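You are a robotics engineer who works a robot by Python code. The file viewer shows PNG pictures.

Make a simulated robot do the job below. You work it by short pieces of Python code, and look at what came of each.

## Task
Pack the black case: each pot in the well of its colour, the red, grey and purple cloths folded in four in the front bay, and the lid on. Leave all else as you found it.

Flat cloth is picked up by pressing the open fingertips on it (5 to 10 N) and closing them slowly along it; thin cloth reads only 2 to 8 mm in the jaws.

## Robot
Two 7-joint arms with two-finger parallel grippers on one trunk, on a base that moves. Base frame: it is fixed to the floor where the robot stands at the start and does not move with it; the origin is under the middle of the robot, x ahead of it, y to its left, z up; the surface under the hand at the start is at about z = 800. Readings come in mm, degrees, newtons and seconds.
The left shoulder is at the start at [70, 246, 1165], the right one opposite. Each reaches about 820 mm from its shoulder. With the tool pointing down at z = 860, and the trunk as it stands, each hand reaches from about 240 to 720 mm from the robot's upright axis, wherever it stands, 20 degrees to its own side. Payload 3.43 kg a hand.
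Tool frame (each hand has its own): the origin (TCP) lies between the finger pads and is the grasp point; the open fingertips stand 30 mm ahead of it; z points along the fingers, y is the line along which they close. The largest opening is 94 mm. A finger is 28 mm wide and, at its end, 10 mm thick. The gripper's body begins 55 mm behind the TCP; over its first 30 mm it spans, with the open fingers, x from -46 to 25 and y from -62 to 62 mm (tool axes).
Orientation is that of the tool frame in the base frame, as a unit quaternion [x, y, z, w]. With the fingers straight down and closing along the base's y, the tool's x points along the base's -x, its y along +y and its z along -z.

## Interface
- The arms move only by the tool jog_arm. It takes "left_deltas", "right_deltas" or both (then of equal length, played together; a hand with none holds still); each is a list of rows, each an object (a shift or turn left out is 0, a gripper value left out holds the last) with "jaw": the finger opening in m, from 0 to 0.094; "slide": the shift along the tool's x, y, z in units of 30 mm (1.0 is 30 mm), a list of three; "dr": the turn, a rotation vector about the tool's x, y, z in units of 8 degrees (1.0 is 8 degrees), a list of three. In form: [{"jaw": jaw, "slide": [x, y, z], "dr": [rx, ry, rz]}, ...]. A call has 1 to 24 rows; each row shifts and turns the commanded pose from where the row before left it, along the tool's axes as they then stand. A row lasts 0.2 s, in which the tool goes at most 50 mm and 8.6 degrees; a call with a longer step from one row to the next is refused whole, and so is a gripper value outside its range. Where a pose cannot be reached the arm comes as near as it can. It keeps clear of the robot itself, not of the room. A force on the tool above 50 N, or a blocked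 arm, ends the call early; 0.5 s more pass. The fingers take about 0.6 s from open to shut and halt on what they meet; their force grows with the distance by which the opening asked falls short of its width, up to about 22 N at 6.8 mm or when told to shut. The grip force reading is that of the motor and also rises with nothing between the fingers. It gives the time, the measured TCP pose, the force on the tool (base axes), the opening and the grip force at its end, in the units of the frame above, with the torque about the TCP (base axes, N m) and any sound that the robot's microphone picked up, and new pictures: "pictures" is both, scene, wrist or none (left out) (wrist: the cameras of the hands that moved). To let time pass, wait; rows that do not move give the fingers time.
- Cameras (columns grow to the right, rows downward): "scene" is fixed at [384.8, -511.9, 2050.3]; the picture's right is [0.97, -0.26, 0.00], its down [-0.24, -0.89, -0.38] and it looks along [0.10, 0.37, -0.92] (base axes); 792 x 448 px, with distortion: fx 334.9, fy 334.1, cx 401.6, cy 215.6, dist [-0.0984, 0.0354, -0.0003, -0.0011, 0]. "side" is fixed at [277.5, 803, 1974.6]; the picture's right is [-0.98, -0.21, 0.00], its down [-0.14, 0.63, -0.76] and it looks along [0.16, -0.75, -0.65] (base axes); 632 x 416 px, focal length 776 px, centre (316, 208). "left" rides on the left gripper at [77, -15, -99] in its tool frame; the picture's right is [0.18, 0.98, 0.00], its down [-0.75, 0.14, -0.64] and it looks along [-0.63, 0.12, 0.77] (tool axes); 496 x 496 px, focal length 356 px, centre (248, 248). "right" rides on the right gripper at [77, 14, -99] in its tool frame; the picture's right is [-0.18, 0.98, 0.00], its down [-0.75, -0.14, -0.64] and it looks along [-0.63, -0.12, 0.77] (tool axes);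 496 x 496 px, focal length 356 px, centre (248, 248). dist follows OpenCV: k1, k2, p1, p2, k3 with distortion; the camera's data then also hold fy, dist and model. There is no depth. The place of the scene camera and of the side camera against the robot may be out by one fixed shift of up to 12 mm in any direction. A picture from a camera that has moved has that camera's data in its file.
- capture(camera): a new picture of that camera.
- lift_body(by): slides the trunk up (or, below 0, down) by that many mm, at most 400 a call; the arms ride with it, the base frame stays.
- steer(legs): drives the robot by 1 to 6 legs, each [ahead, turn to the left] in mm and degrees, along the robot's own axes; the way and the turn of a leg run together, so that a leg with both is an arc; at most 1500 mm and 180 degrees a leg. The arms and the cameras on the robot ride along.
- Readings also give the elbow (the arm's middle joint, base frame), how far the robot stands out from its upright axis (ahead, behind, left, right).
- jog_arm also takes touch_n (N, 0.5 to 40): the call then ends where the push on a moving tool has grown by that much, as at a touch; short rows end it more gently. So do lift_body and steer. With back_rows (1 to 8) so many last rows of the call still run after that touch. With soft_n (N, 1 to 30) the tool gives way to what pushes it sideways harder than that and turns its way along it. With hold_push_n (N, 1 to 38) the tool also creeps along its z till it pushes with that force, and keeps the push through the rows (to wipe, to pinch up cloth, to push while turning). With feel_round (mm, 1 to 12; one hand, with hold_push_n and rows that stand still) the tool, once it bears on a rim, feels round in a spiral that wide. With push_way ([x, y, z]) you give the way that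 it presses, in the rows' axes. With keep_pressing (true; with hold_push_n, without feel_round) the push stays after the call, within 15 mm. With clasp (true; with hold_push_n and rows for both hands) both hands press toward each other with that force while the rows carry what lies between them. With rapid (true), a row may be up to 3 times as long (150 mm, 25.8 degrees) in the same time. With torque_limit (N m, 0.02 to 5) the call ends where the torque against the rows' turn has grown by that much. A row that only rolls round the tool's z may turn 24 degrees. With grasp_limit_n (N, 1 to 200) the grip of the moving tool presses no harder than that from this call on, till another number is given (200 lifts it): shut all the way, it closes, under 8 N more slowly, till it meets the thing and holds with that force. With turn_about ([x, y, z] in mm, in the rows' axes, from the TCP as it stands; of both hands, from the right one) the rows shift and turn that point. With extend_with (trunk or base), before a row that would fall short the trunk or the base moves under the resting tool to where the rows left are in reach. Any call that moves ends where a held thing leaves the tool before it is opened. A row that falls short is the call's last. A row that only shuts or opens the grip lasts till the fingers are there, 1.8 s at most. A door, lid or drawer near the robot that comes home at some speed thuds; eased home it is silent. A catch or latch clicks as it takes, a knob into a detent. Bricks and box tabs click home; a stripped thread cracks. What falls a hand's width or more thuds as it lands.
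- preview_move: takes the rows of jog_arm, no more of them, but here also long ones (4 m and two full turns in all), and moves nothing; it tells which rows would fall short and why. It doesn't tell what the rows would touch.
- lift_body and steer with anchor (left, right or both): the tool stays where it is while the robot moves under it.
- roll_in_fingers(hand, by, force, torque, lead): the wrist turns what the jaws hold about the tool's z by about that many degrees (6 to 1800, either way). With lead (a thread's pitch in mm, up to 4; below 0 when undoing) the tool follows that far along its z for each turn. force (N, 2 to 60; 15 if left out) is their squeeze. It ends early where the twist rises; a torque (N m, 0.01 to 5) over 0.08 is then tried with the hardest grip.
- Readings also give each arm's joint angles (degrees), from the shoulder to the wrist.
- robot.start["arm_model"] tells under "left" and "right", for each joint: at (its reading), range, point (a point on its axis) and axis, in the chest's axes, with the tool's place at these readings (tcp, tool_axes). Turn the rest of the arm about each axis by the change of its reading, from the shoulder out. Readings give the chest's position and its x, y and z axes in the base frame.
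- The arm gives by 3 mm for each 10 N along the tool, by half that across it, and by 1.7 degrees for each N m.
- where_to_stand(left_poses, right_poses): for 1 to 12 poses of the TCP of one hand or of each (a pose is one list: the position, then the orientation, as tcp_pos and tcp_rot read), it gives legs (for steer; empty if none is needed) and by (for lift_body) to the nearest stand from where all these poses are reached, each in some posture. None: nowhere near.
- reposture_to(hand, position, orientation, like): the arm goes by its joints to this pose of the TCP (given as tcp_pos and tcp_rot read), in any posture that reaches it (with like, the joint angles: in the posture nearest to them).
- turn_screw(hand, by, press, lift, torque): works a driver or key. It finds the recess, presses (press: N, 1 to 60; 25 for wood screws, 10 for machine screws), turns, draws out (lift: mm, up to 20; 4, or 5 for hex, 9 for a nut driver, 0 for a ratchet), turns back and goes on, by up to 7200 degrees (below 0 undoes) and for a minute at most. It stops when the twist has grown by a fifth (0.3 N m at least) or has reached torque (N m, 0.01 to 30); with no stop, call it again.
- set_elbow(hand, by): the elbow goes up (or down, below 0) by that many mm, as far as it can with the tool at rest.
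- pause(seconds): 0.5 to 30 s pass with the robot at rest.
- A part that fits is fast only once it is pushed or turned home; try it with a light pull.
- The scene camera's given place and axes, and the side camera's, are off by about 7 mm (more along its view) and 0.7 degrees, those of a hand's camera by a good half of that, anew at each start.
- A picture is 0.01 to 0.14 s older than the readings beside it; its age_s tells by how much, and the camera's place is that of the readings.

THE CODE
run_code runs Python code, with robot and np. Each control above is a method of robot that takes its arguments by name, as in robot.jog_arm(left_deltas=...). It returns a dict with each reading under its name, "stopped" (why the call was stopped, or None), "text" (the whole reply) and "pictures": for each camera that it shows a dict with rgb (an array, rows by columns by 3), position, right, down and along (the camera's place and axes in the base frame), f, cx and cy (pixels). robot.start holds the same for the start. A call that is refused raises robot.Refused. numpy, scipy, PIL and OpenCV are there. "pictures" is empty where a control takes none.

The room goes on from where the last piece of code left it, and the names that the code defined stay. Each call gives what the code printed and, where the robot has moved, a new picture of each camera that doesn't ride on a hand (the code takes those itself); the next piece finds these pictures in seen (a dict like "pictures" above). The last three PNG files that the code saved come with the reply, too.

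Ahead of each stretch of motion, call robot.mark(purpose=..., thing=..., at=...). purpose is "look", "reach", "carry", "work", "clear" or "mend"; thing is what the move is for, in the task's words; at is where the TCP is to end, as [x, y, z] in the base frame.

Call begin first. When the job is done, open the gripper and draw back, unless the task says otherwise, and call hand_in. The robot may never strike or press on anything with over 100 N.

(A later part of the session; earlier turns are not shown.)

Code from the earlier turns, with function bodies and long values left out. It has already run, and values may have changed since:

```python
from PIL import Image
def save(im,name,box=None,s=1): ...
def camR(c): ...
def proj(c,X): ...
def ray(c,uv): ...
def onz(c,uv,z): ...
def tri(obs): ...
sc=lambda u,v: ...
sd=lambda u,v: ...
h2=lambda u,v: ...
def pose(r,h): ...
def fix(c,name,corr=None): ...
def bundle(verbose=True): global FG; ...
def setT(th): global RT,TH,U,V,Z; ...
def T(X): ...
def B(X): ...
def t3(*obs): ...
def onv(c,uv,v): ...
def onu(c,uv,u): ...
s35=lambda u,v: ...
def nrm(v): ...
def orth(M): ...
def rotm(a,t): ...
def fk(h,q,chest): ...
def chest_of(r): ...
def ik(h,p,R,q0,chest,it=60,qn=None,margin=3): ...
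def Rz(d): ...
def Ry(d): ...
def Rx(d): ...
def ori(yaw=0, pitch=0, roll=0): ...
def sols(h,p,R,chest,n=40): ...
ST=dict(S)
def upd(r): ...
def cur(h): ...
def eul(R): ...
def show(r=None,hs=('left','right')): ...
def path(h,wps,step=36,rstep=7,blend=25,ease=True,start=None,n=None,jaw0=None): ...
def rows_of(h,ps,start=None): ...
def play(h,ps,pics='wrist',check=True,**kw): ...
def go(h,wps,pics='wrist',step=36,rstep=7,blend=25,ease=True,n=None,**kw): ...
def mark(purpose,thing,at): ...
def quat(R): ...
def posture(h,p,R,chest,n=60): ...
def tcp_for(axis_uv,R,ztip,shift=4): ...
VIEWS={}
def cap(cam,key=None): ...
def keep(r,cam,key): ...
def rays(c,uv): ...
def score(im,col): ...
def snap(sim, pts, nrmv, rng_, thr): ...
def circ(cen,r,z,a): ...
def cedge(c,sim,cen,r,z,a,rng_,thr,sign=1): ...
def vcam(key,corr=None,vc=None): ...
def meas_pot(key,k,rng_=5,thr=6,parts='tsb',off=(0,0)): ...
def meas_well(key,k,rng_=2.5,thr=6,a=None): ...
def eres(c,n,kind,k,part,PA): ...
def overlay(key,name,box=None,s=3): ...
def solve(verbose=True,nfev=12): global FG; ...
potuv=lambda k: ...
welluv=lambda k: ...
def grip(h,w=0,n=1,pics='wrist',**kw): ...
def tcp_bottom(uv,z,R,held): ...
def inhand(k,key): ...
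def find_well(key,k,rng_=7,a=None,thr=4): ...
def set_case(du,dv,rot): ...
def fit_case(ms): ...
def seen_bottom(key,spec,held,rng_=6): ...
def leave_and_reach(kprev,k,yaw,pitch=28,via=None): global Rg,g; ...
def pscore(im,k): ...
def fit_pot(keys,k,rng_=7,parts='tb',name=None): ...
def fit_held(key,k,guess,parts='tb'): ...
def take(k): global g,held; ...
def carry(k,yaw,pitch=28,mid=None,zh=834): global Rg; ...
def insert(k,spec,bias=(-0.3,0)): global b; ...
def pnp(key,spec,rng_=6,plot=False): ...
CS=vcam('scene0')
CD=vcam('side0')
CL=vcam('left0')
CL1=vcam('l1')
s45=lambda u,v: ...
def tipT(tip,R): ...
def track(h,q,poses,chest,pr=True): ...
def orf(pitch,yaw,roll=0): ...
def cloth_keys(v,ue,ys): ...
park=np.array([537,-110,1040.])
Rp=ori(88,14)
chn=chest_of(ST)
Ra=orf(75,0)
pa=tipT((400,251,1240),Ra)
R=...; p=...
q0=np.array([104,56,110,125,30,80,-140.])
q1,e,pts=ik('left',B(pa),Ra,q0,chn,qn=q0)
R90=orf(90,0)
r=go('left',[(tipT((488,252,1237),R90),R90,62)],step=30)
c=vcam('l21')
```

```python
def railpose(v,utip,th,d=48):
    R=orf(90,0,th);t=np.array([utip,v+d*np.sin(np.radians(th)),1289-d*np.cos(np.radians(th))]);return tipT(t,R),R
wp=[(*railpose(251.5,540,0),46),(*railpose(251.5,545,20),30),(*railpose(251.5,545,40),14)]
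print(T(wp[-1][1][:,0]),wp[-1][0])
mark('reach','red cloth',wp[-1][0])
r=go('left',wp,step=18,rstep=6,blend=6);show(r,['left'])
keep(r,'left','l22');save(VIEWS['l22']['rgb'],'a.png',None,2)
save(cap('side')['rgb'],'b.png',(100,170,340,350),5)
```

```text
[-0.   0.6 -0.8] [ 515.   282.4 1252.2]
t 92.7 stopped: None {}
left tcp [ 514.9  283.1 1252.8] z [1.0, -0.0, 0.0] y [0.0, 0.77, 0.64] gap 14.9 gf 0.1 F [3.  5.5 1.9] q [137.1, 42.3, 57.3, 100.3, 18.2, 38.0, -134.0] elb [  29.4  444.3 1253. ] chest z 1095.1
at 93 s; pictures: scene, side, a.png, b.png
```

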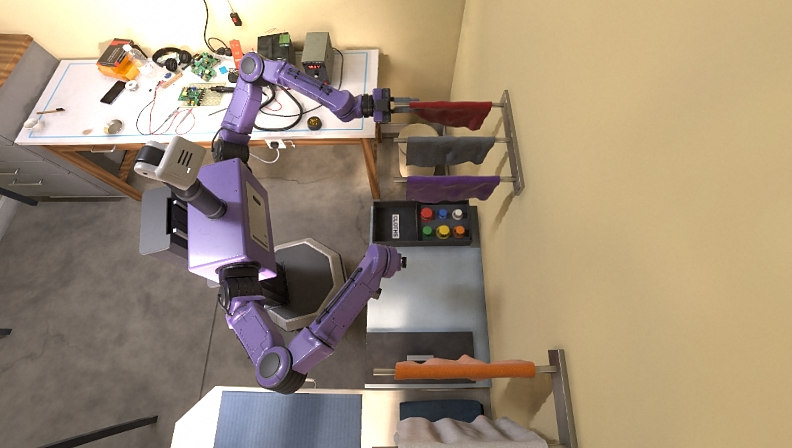

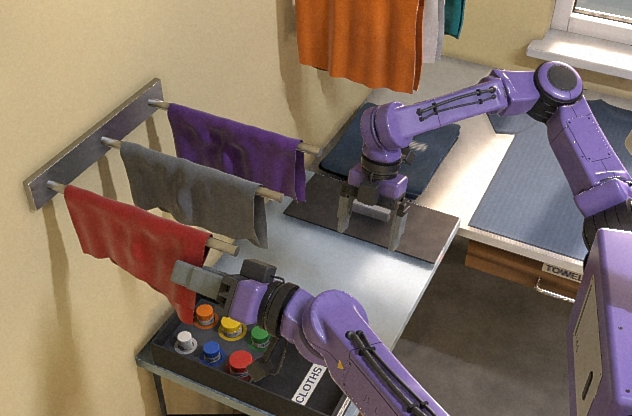

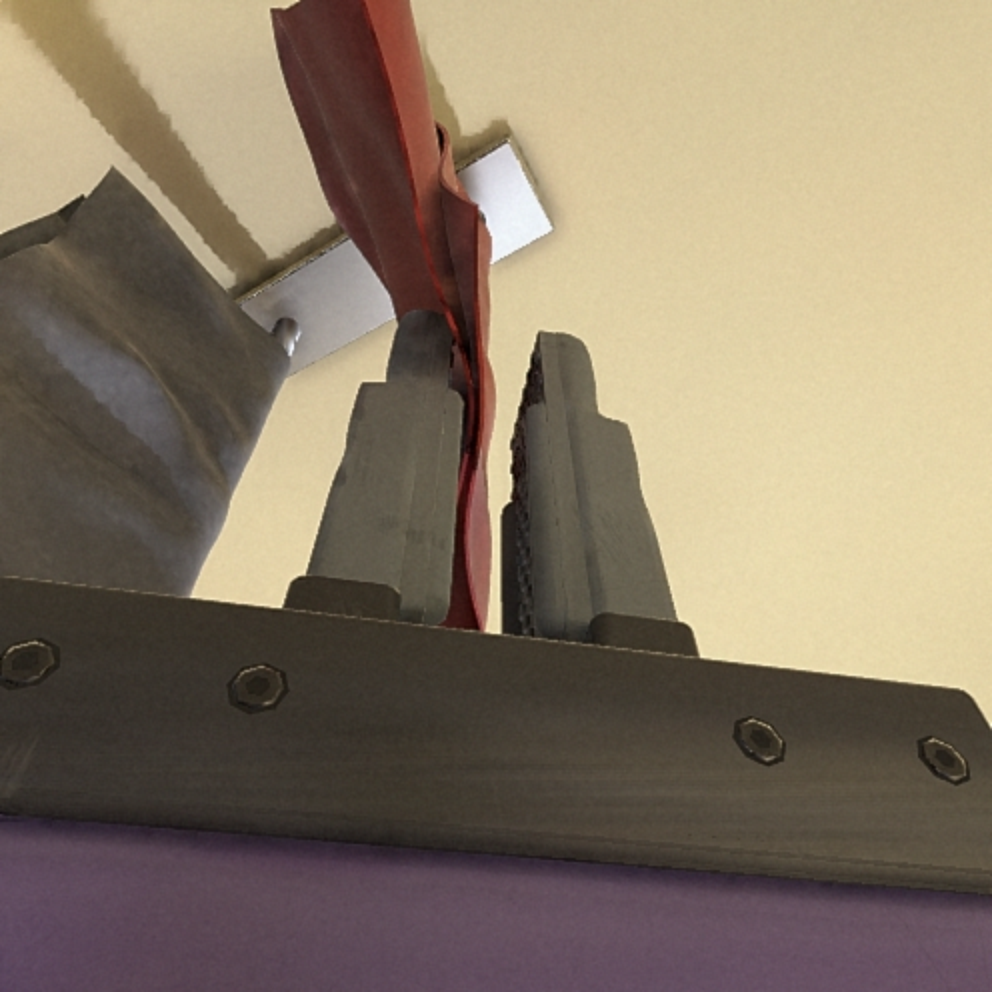

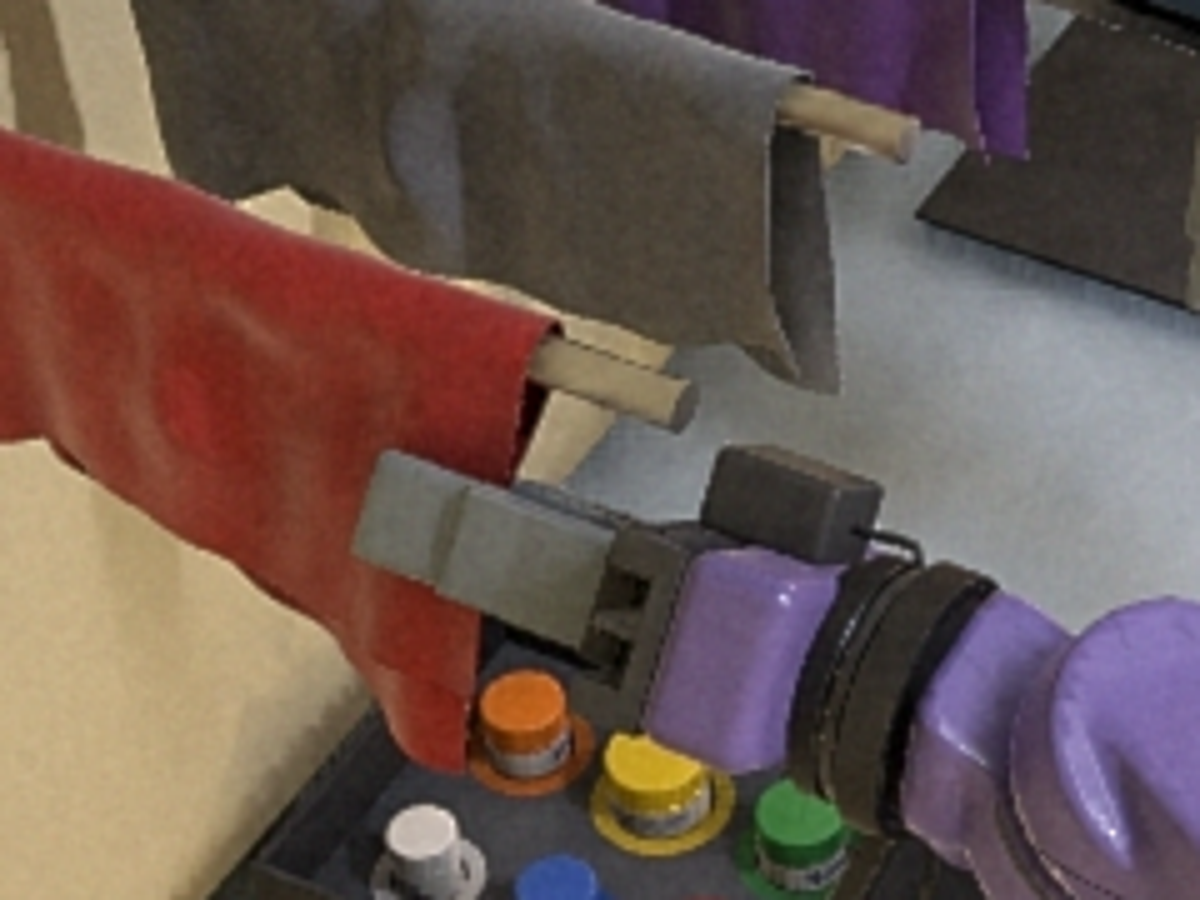

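```python
r=grip('left',0,pics='none');show(r,['left'])
mark('carry','red cloth',tipT((430,72,815),orf(22,90)))
def W(tip,pitch,yaw=0,roll=0,jaw=None):
    R=orf(pitch,yaw,roll);return (tipT(tip,R),R,jaw)
v=251.5
r=go('left',[W((500,v+14,1243),90,0,18),W((455,v,1243),86),W((410,v,1245),79),W((350,v,1248),68)],step=22,rstep=6,blend=15);show(r,['left'])
keep(r,'left','l23');save(VIEWS['l23']['rgb'],'a.png',None,1.5)
save(cap('side')['rgb'],'b.png',(120,170,460,416),4)
save(cap('scene')['rgb'],'c.png',(300,70,500,190),5)
```

```text
t 93.3 stopped: None {}
left tcp [ 515.2  283.1 1252.7] z [1.0, -0.0, 0.0] y [0.0, 0.77, 0.64] gap 6.2 gf 21.8 F [2.9 5.3 2.1] q [137.0, 42.3, 57.3, 100.3, 18.2, 38.0, -134.0] elb [  30.4  444.5 1253. ] chest z 1095.1
t 96.5 stopped: None {}
left tcp [ 321.9  249.8 1258.4] z [0.93, 0.01, -0.37] y [-0.01, 1.0, 0.0] gap 6.2 gf 22.0 F [1.6 4.6 1.4] q [152.8, 62.1, 71.4, 127.4, 59.3, 72.5, -139.6] elb [ -71.2  486.6 1234. ] chest z 1095.9
at 97 s; pictures: scene, side, a.png, b.png, c.png
```

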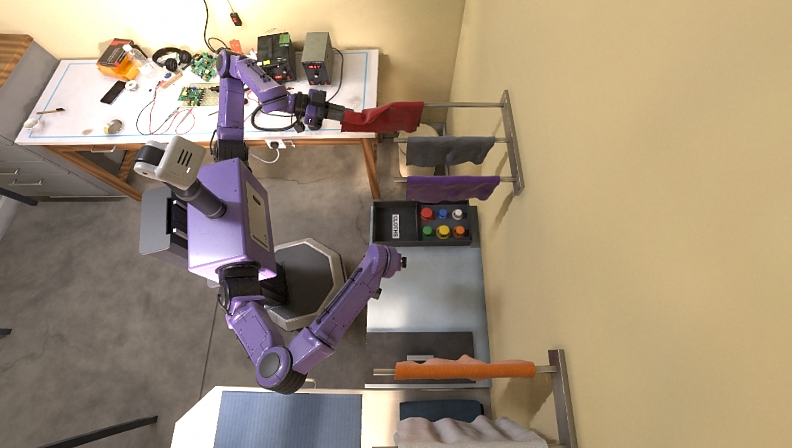

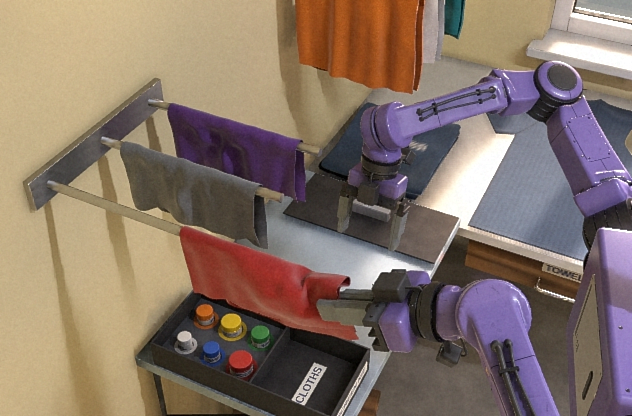

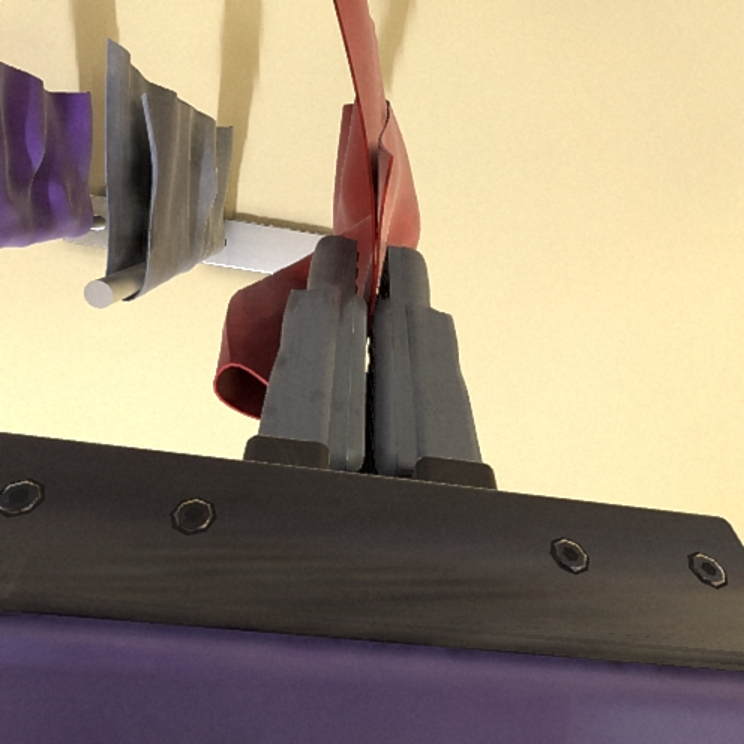

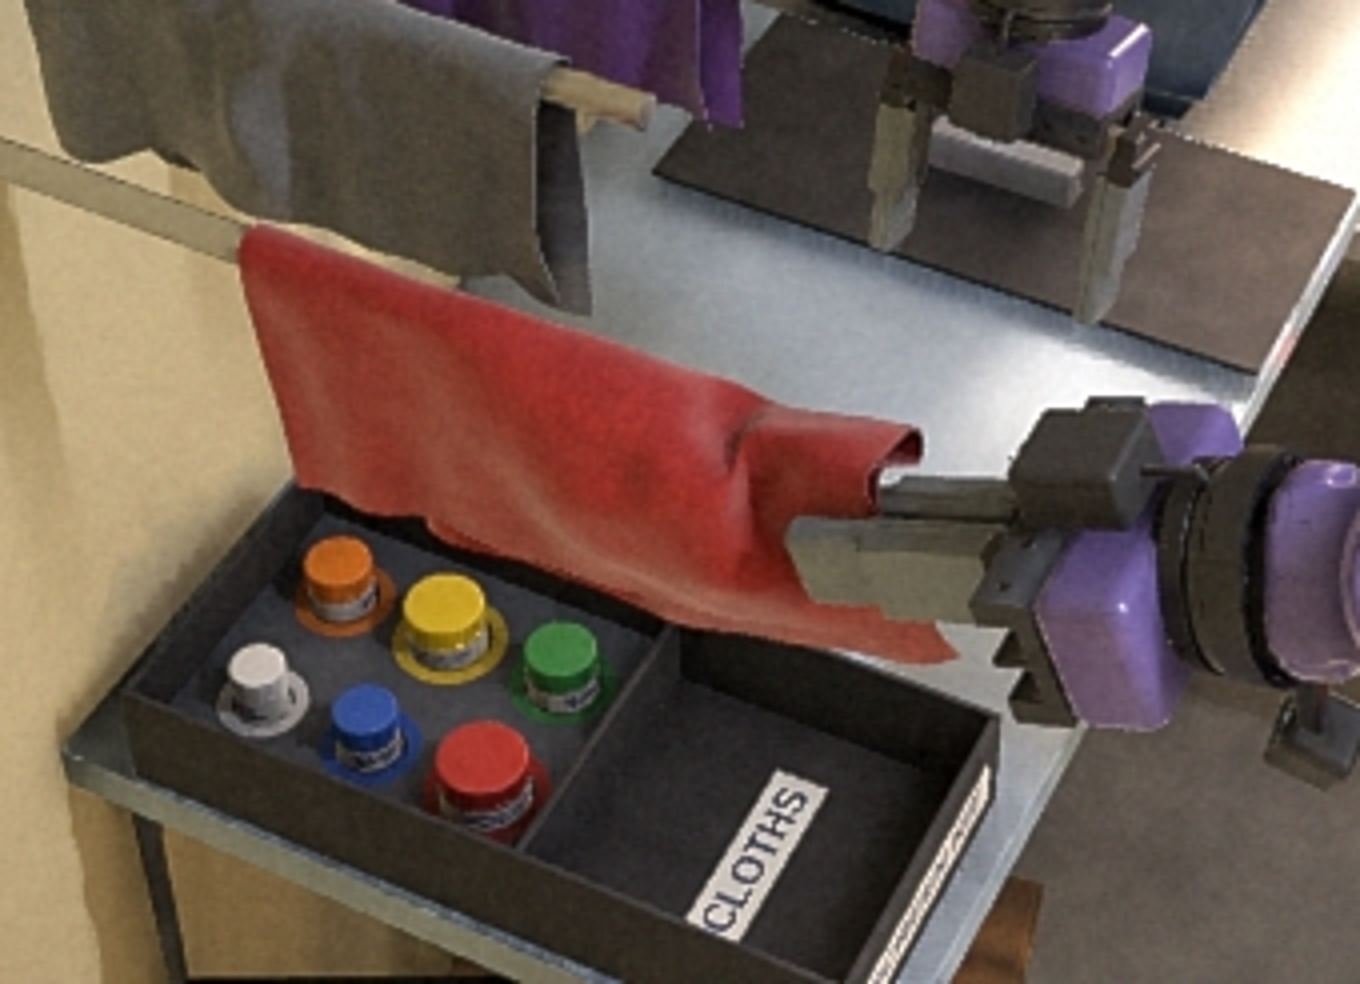

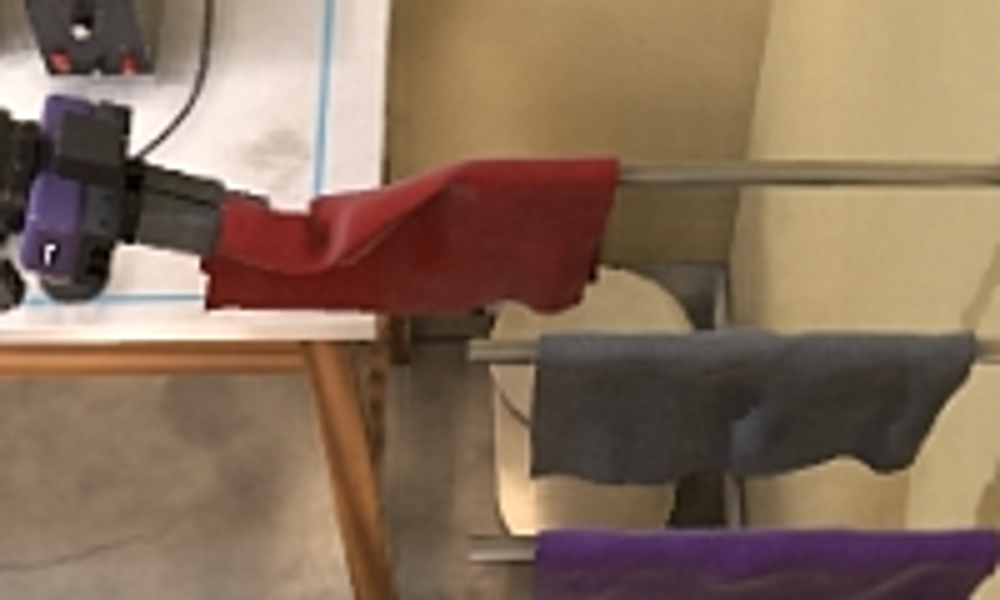

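```python
r=go('left',[W((300,v,1252),60),W((262,v-5,1250),50),W((262,v-15,1225),32,5)],step=22,rstep=6,blend=15,pics='none');show(r,['left'])
s1=cap('side')
r=go('left',[W((280,190,1150),14,35),W((325,72,1035),4,90)],step=30,rstep=7,blend=25);show(r,['left'])
keep(r,'left','l24')
def mosaic(ims,name):
    H=max(i.height for i in ims);Wd=sum(i.width for i in ims);o=Image.new('RGB',(Wd,H));x=0
    for i in ims: o.paste(i,(x,0));x+=i.width
    o.save(name)
def im(c,box=None,s=1,gain=1,rot=False):
    i=Image.fromarray(np.clip(255*(c['rgb']/255.)**(1/gain),0,255).astype(np.uint8))
    if box: i=i.crop(box)
    if rot: i=i.rotate(180)
    return i.resize((int(i.width*s),int(i.height*s)),Image.BICUBIC)
mosaic([im(VIEWS['l24'],None,1.5),im(cap('right','r24'),None,1.5)],'a.png')
mosaic([im(s1,(260,150,560,416),2.5),im(cap('side','s24'),(260,150,560,416),2.5)],'b.png')
save(cap('scene','c24')['rgb'],'c.png',(300,140,460,260),5)
```

```text
t 103.5 stopped: None {}
left tcp [ 246.3  237.3 1250.4] z [0.53, -0.01, -0.85] y [-0.07, 1.0, -0.05] gap 6.2 gf 22.6 F [0.4 1.6 0.7] q [153.7, 54.1, 79.0, 113.5, 82.1, 109.8, -163.5] elb [ -56.3  464.6 1267. ] chest z 1096.1
t 107.1 stopped: None {}
left tcp [ 322.6   72.9 1064.6] z [0.07, 0.0, -1.0] y [-1.0, 0.0, -0.07] gap 6.5 gf 22.1 F [-0.7  0.2  0.1] q [126.7, 18.1, 77.3, 97.5, 89.5, 101.3, -61.4] elb [ 118.8  349.5 1261. ] chest z 1096.1
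at 109 s; pictures: scene, side, a.png, b.png, c.png
```

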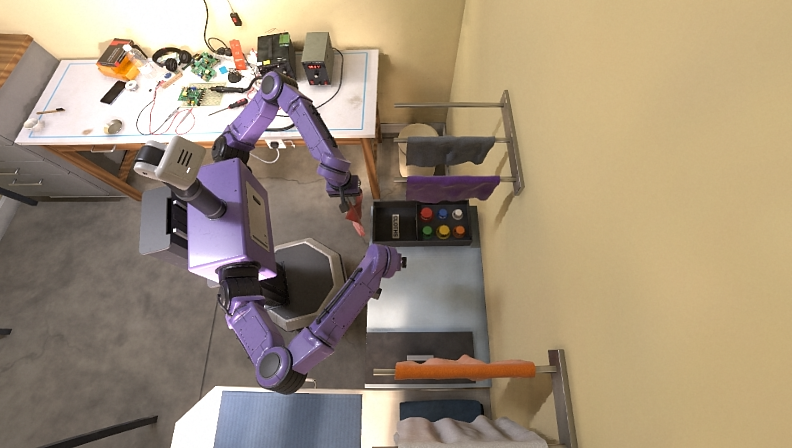

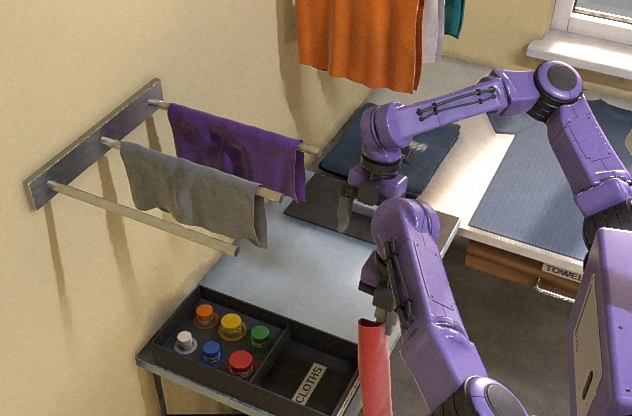

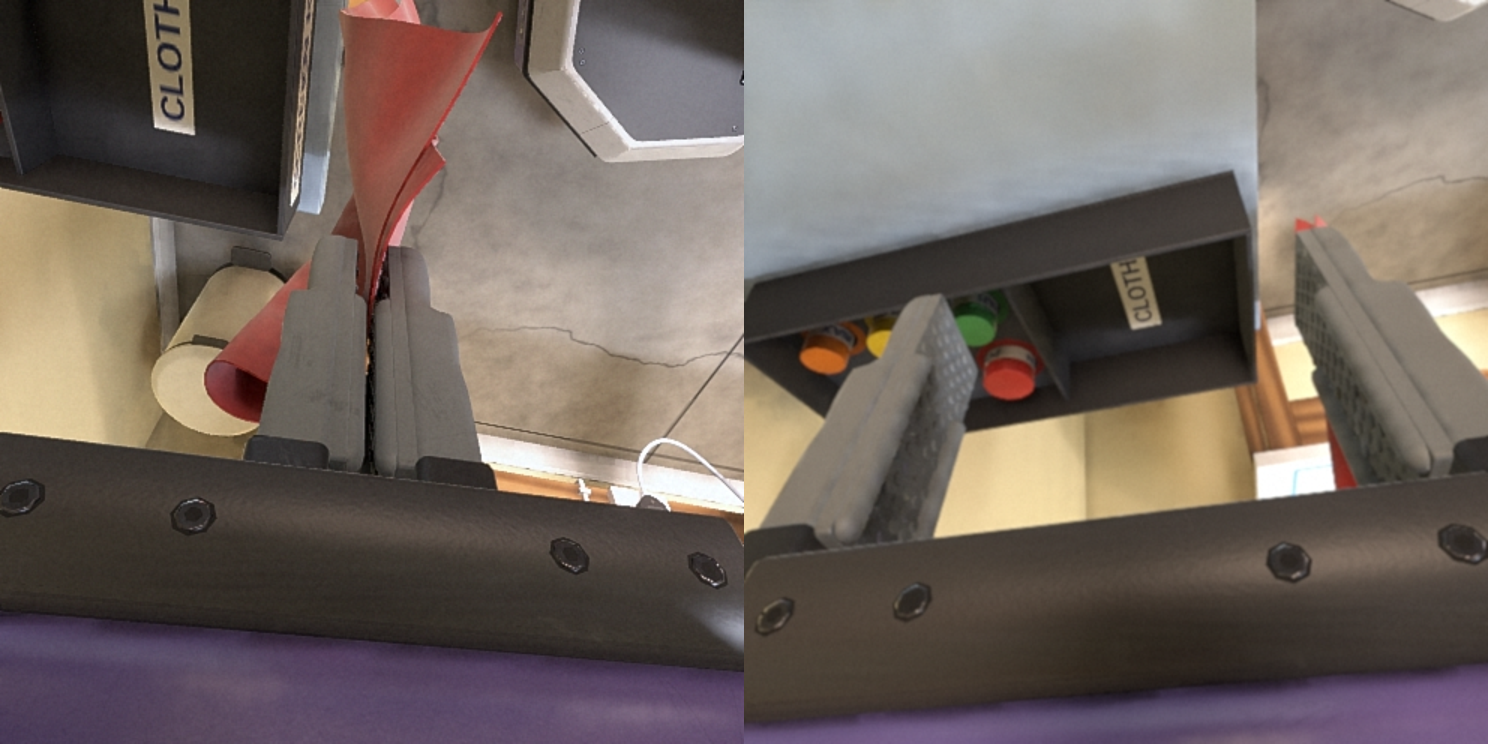

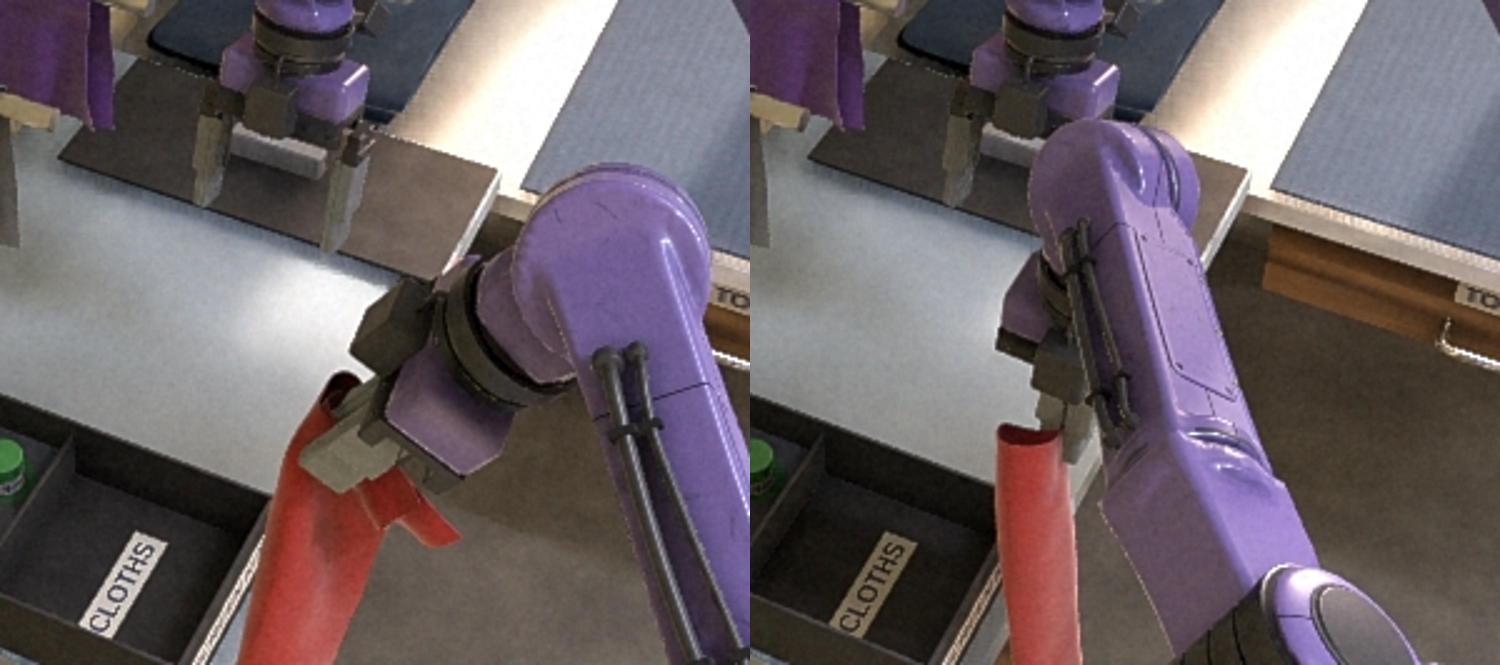

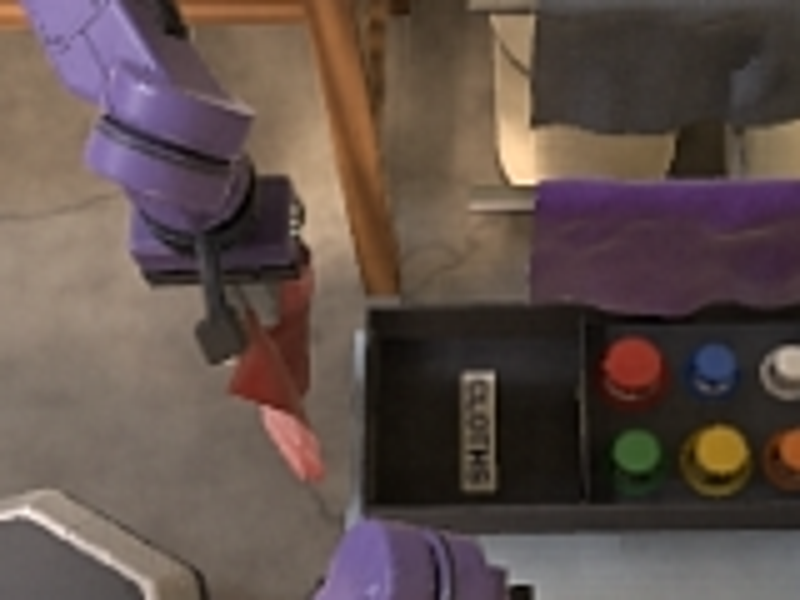

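```python
cl=vcam('l24');cr=vcam('r24');cs=vcam('c24');cd=vcam('s24')
print('bottom hem',t3((cs,(300+320/5,140+480/5)),(cr,((1298-744)/1.5,219/1.5))),t3((cs,(300+303/5,140+482/5)),(cr,((1322-744)/1.5,217/1.5))))
print('top long corner',t3((cs,(300+229/5,140+392/5)),(cl,(501/1.5,12/1.5))))
print('top fold',t3((cd,(260+(1025-750)/2.5,150+443/2.5)),(cl,(222/1.5,405/1.5))))
for uv in[(345,10),(410,5),(342,20),(445,163),(335,228)]: print(uv,T(onz(cl,np.array(uv)/1.5,835)))
# case
for n,uv in [('fr top',(675,307)),('fr bot',(653,229)),('fl top',(685,510)),('div L top',(428,527)),('fl inner bot',(657,448)),('div L bot',(433,487))]:
    print(n,T(onz(vcam('r20'),h2(*uv),{'p':856,'t':801}[n[-1]])))
print('fl top',t3((cl,(281/1.5,236/1.5)),(vcam('r20'),h2(685,510))),'div',t3((cl,(20/1.5,175/1.5)),(vcam('r20'),h2(428,527))))
save(VIEWS['l24']['rgb'],'a.png',(120,0,360,300),4)
save(VIEWS['c24']['rgb'],'b.png',(330,185,385,245),14)
```

```text
bottom hem (array([339.8,  25. , 818.2]), [array([-0.4,  0.1]), array([-1.5,  0.7])]) (array([327.5,  19.9, 827.5]), [array([-0.6,  0.2]), array([-2.3,  1.1])])
top long corner (array([ 310.9,    5.4, 1049.5]), [array([-0.1,  0. ]), array([-1.7, -0.1])])
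top fold (array([ 347.6,  101.7, 1059.2]), [array([-4.9, -2.9]), array([22.3, -0.5])])
(345, 10) [358.6  32.4 835. ]
(410, 5) [326.2  24.2 835. ]
(342, 20) [359.5  37.  835. ]
(445, 163) [288.3  96.4 835. ]
(335, 228) [347.5 151.2 835. ]
fr top [378.7  -8.3 856. ]
fr bot [378.1 -12.3 801. ]
fl top [376.7 158.7 856. ]
div L top [538.1 126.8 856. ]
fl inner bot [384. 160. 801.]
div L bot [543.6 156.4 801. ]
fl top (array([377.7, 151.3, 860.9]), [array([ 0.2, -0. ]), array([-0.1,  0.1])]) div (array([548.9, 157. , 835.9]), [array([ 2.2, -0.5]), array([-0.9,  1.1])])
at 109 s; pictures: a.png, b.png
```

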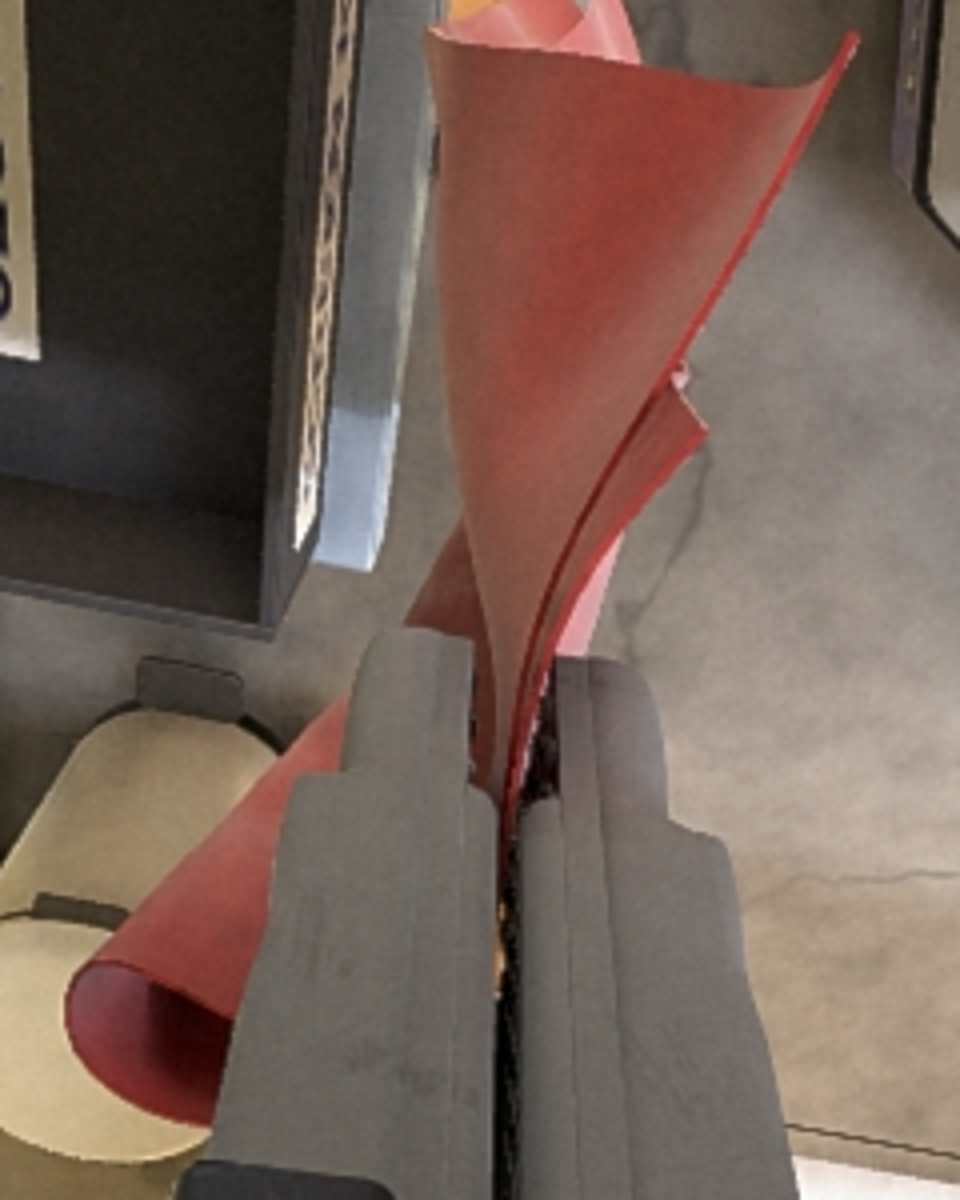

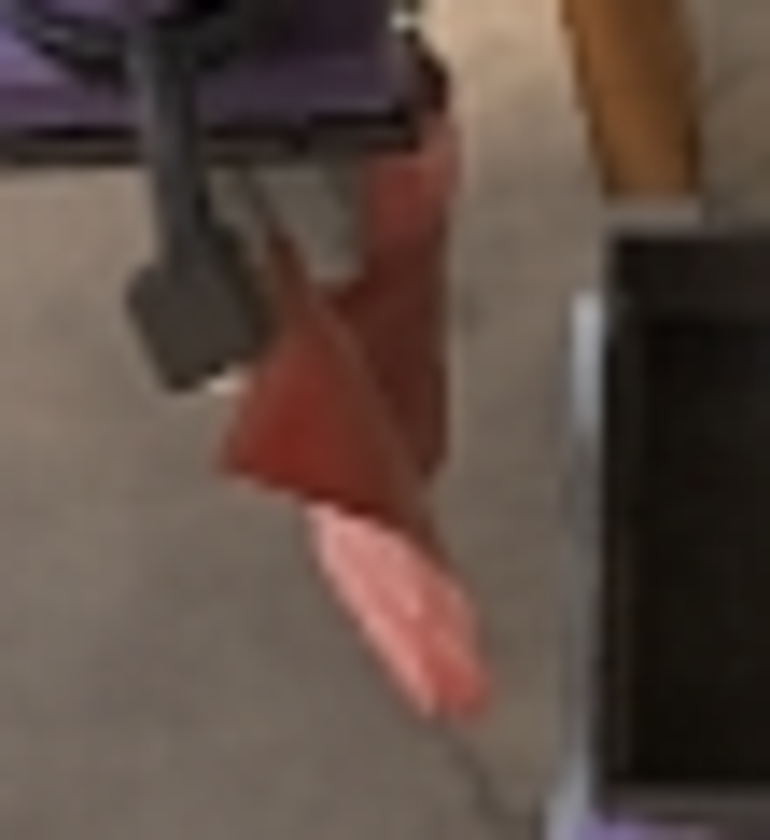

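```python
def look(tag,gain=1.4):
    l=cap('left','l'+tag);rr=cap('right','r'+tag);s=cap('side','s'+tag);c=cap('scene','c'+tag)
    mosaic([im(l,(0,0,496,330),1.6,gain,True),im(rr,(100,60,430,330),2,gain,True)],'a.png')
    mosaic([im(s,(220,266,420,416),4,gain),im(c,(345,180,445,260),7.5,gain)],'b.png')
def tipof(h):
    p,R=cur(h);return p+30*T(R[:,2])
r=go('left',[W((332,72,1082),8,90),W((396,72,1090),14,90),W((398,72,1032),16,90)],step=22,blend=14,pics='none');show(r,['left'])
look('25')
```

```text
t 110.9 stopped: None {}
left tcp [ 389.4   71.2 1060.9] z [0.27, 0.0, -0.96] y [-0.96, 0.0, -0.27] gap 6.5 gf 21.9 F [0.3 0.8 0.4] q [124.5, 14.8, 75.7, 91.1, 82.3, 92.4, -59.3] elb [ 131.5  336.3 1253. ] chest z 1096.1
at 111 s; pictures: scene, side, a.png, b.png
```

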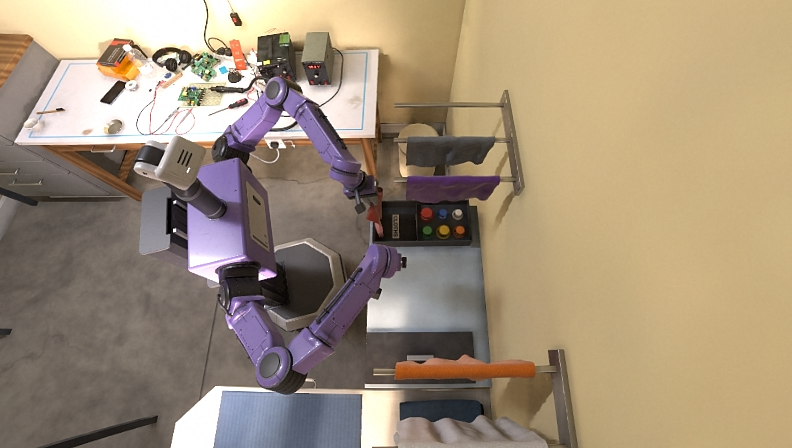

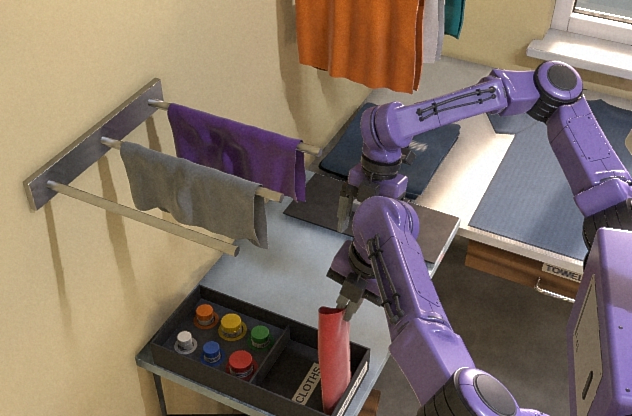

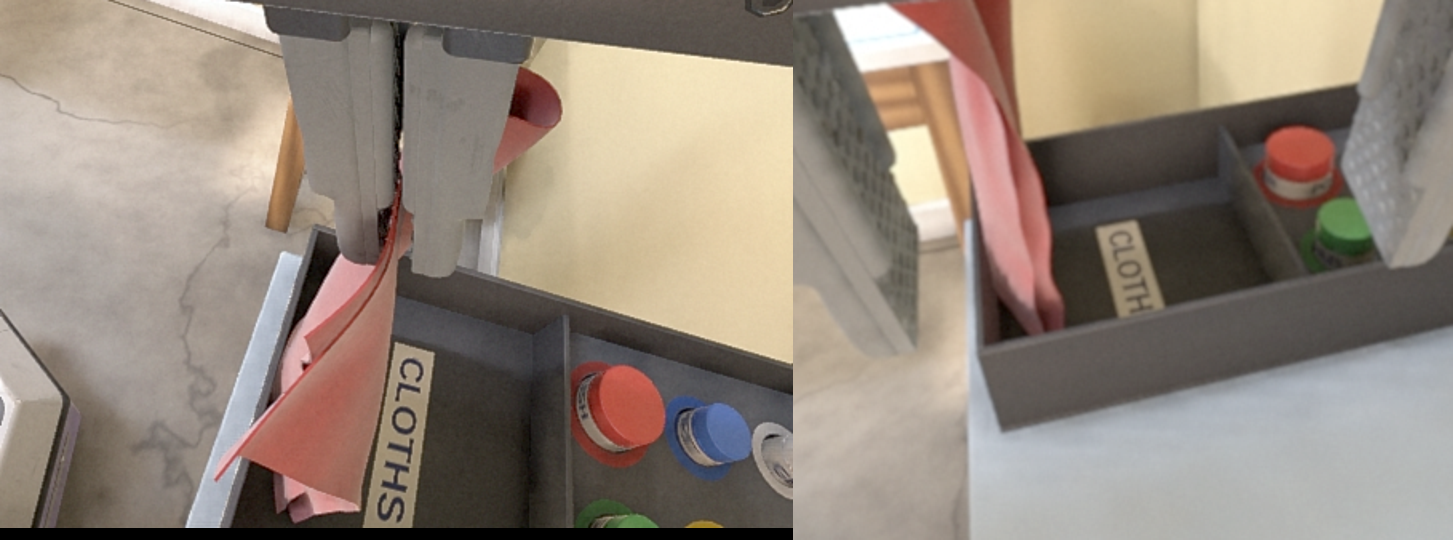

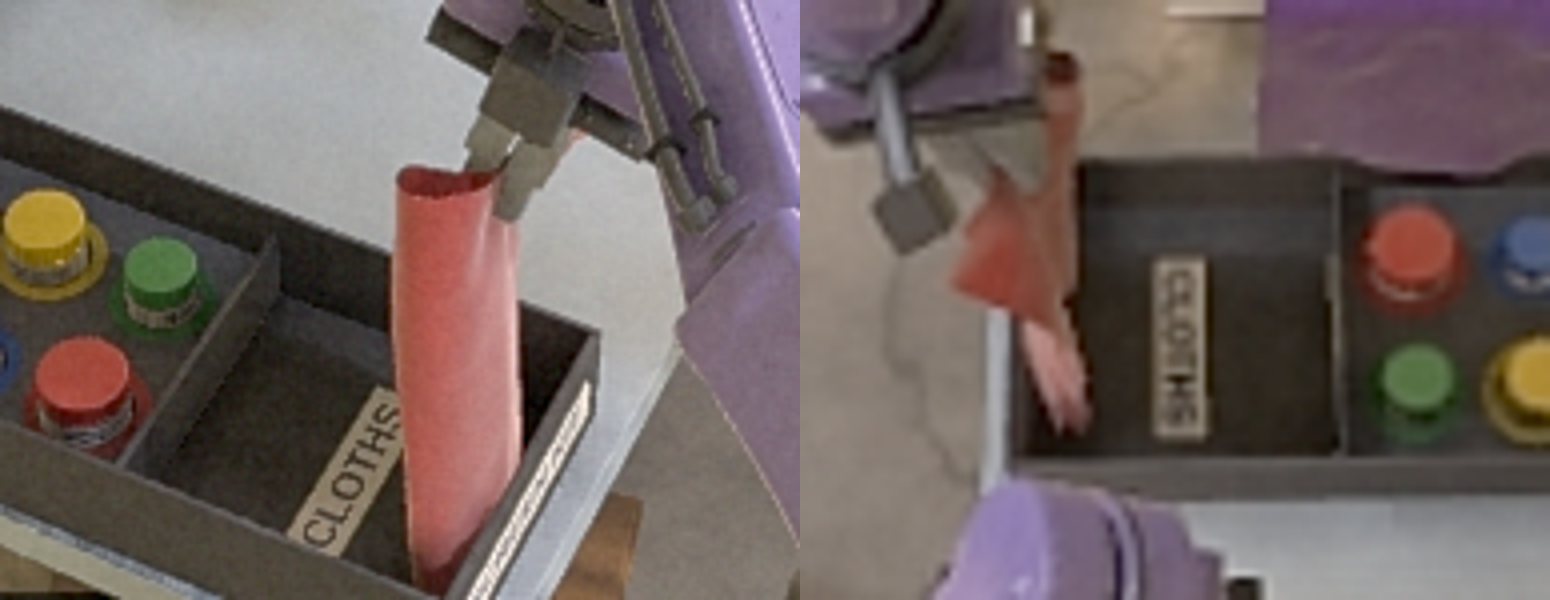

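```python
mark('work','red cloth',tipT((432,72,832),orf(42,90)))
r=go('left',[W((412,72,1015),16,90),W((447,72,988),16,90),W((490,72,945),16,90),W((510,72,912),18,90)],step=14,blend=10,pics='none');show(r,['left'])
look('26')
```

```text
t 114.8 stopped: None {}
left tcp [501.5  72.2 940.7] z [0.31, 0.0, -0.95] y [-0.95, 0.0, -0.31] gap 6.5 gf 21.7 F [-0.1  1.   0.3] q [106.9, 2.0, 69.4, 66.2, 77.3, 79.1, -64.0] elb [ 186.2  284.2 1170. ] chest z 1096.1
at 115 s; pictures: scene, side, a.png, b.png
```

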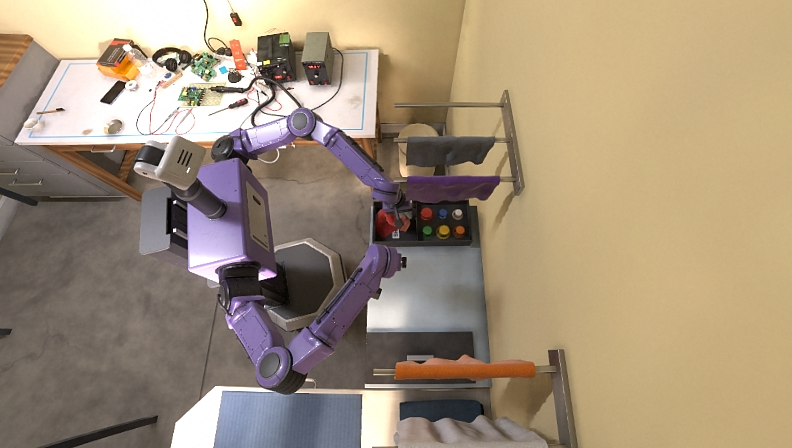

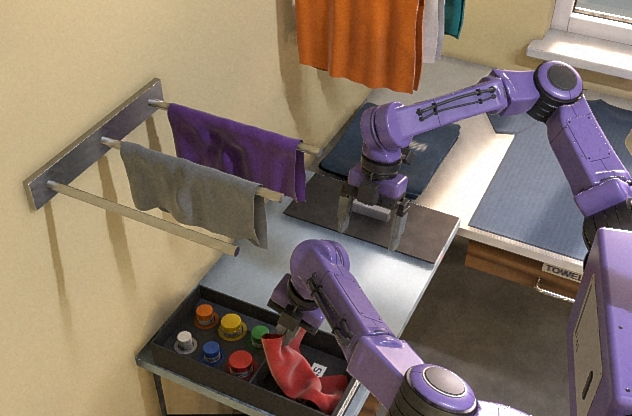

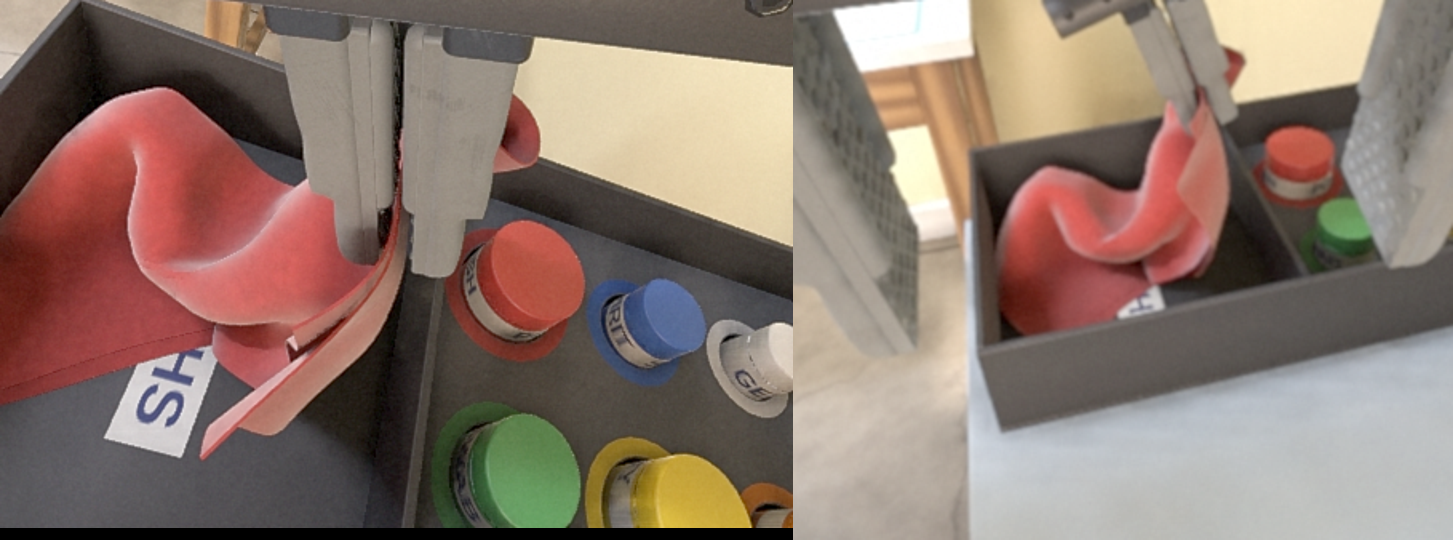

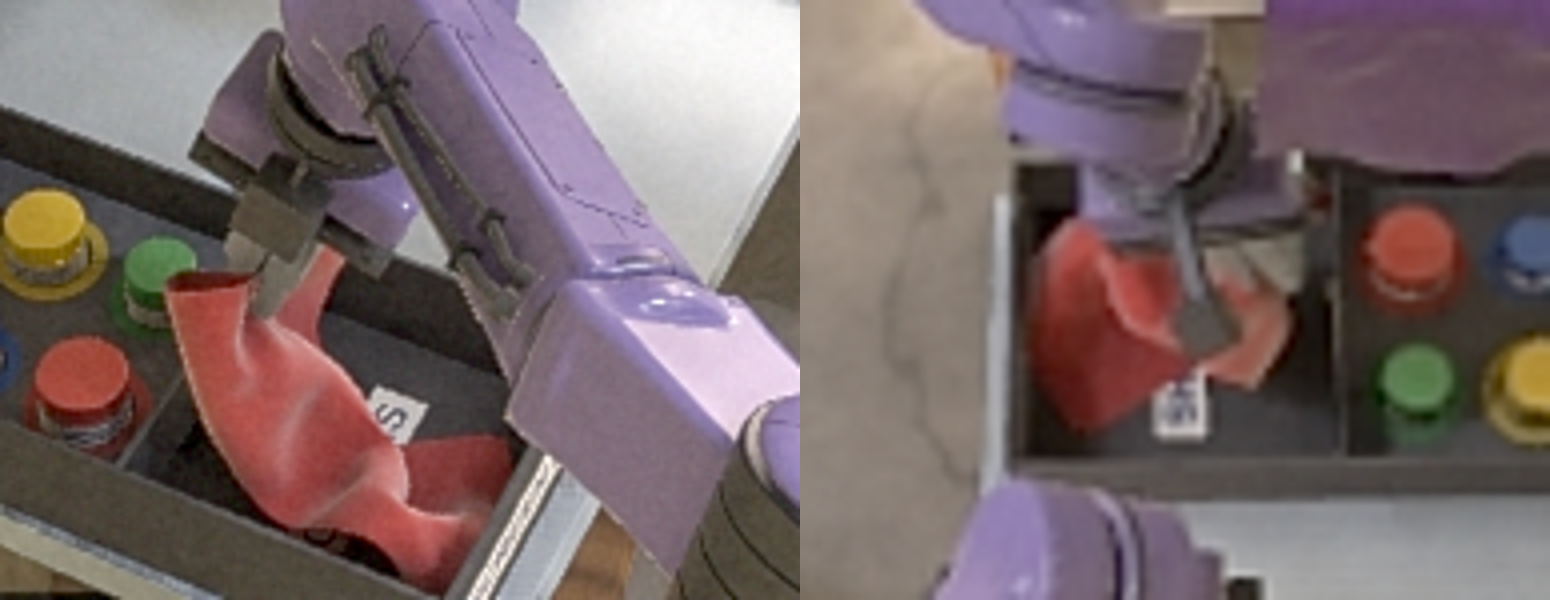

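```python
mark('mend','red cloth',tipT((580,72,916),orf(26,90)))
r=go('left',[W((545,72,922),22,90),W((580,72,916),26,90)],step=14,blend=10,pics='none');show(r,['left'])
look('27')
```

```text
t 117.2 stopped: None {}
left tcp [566.   72.2 942.8] z [0.44, -0.0, -0.9] y [-0.9, -0.0, -0.44] gap 6.5 gf 21.4 F [0.1 1.6 0.3] q [101.9, -5.9, 69.9, 48.0, 76.1, 73.2, -69.1] elb [ 197.1  245.7 1145. ] chest z 1096.1
at 118 s; pictures: scene, side, a.png, b.png
```

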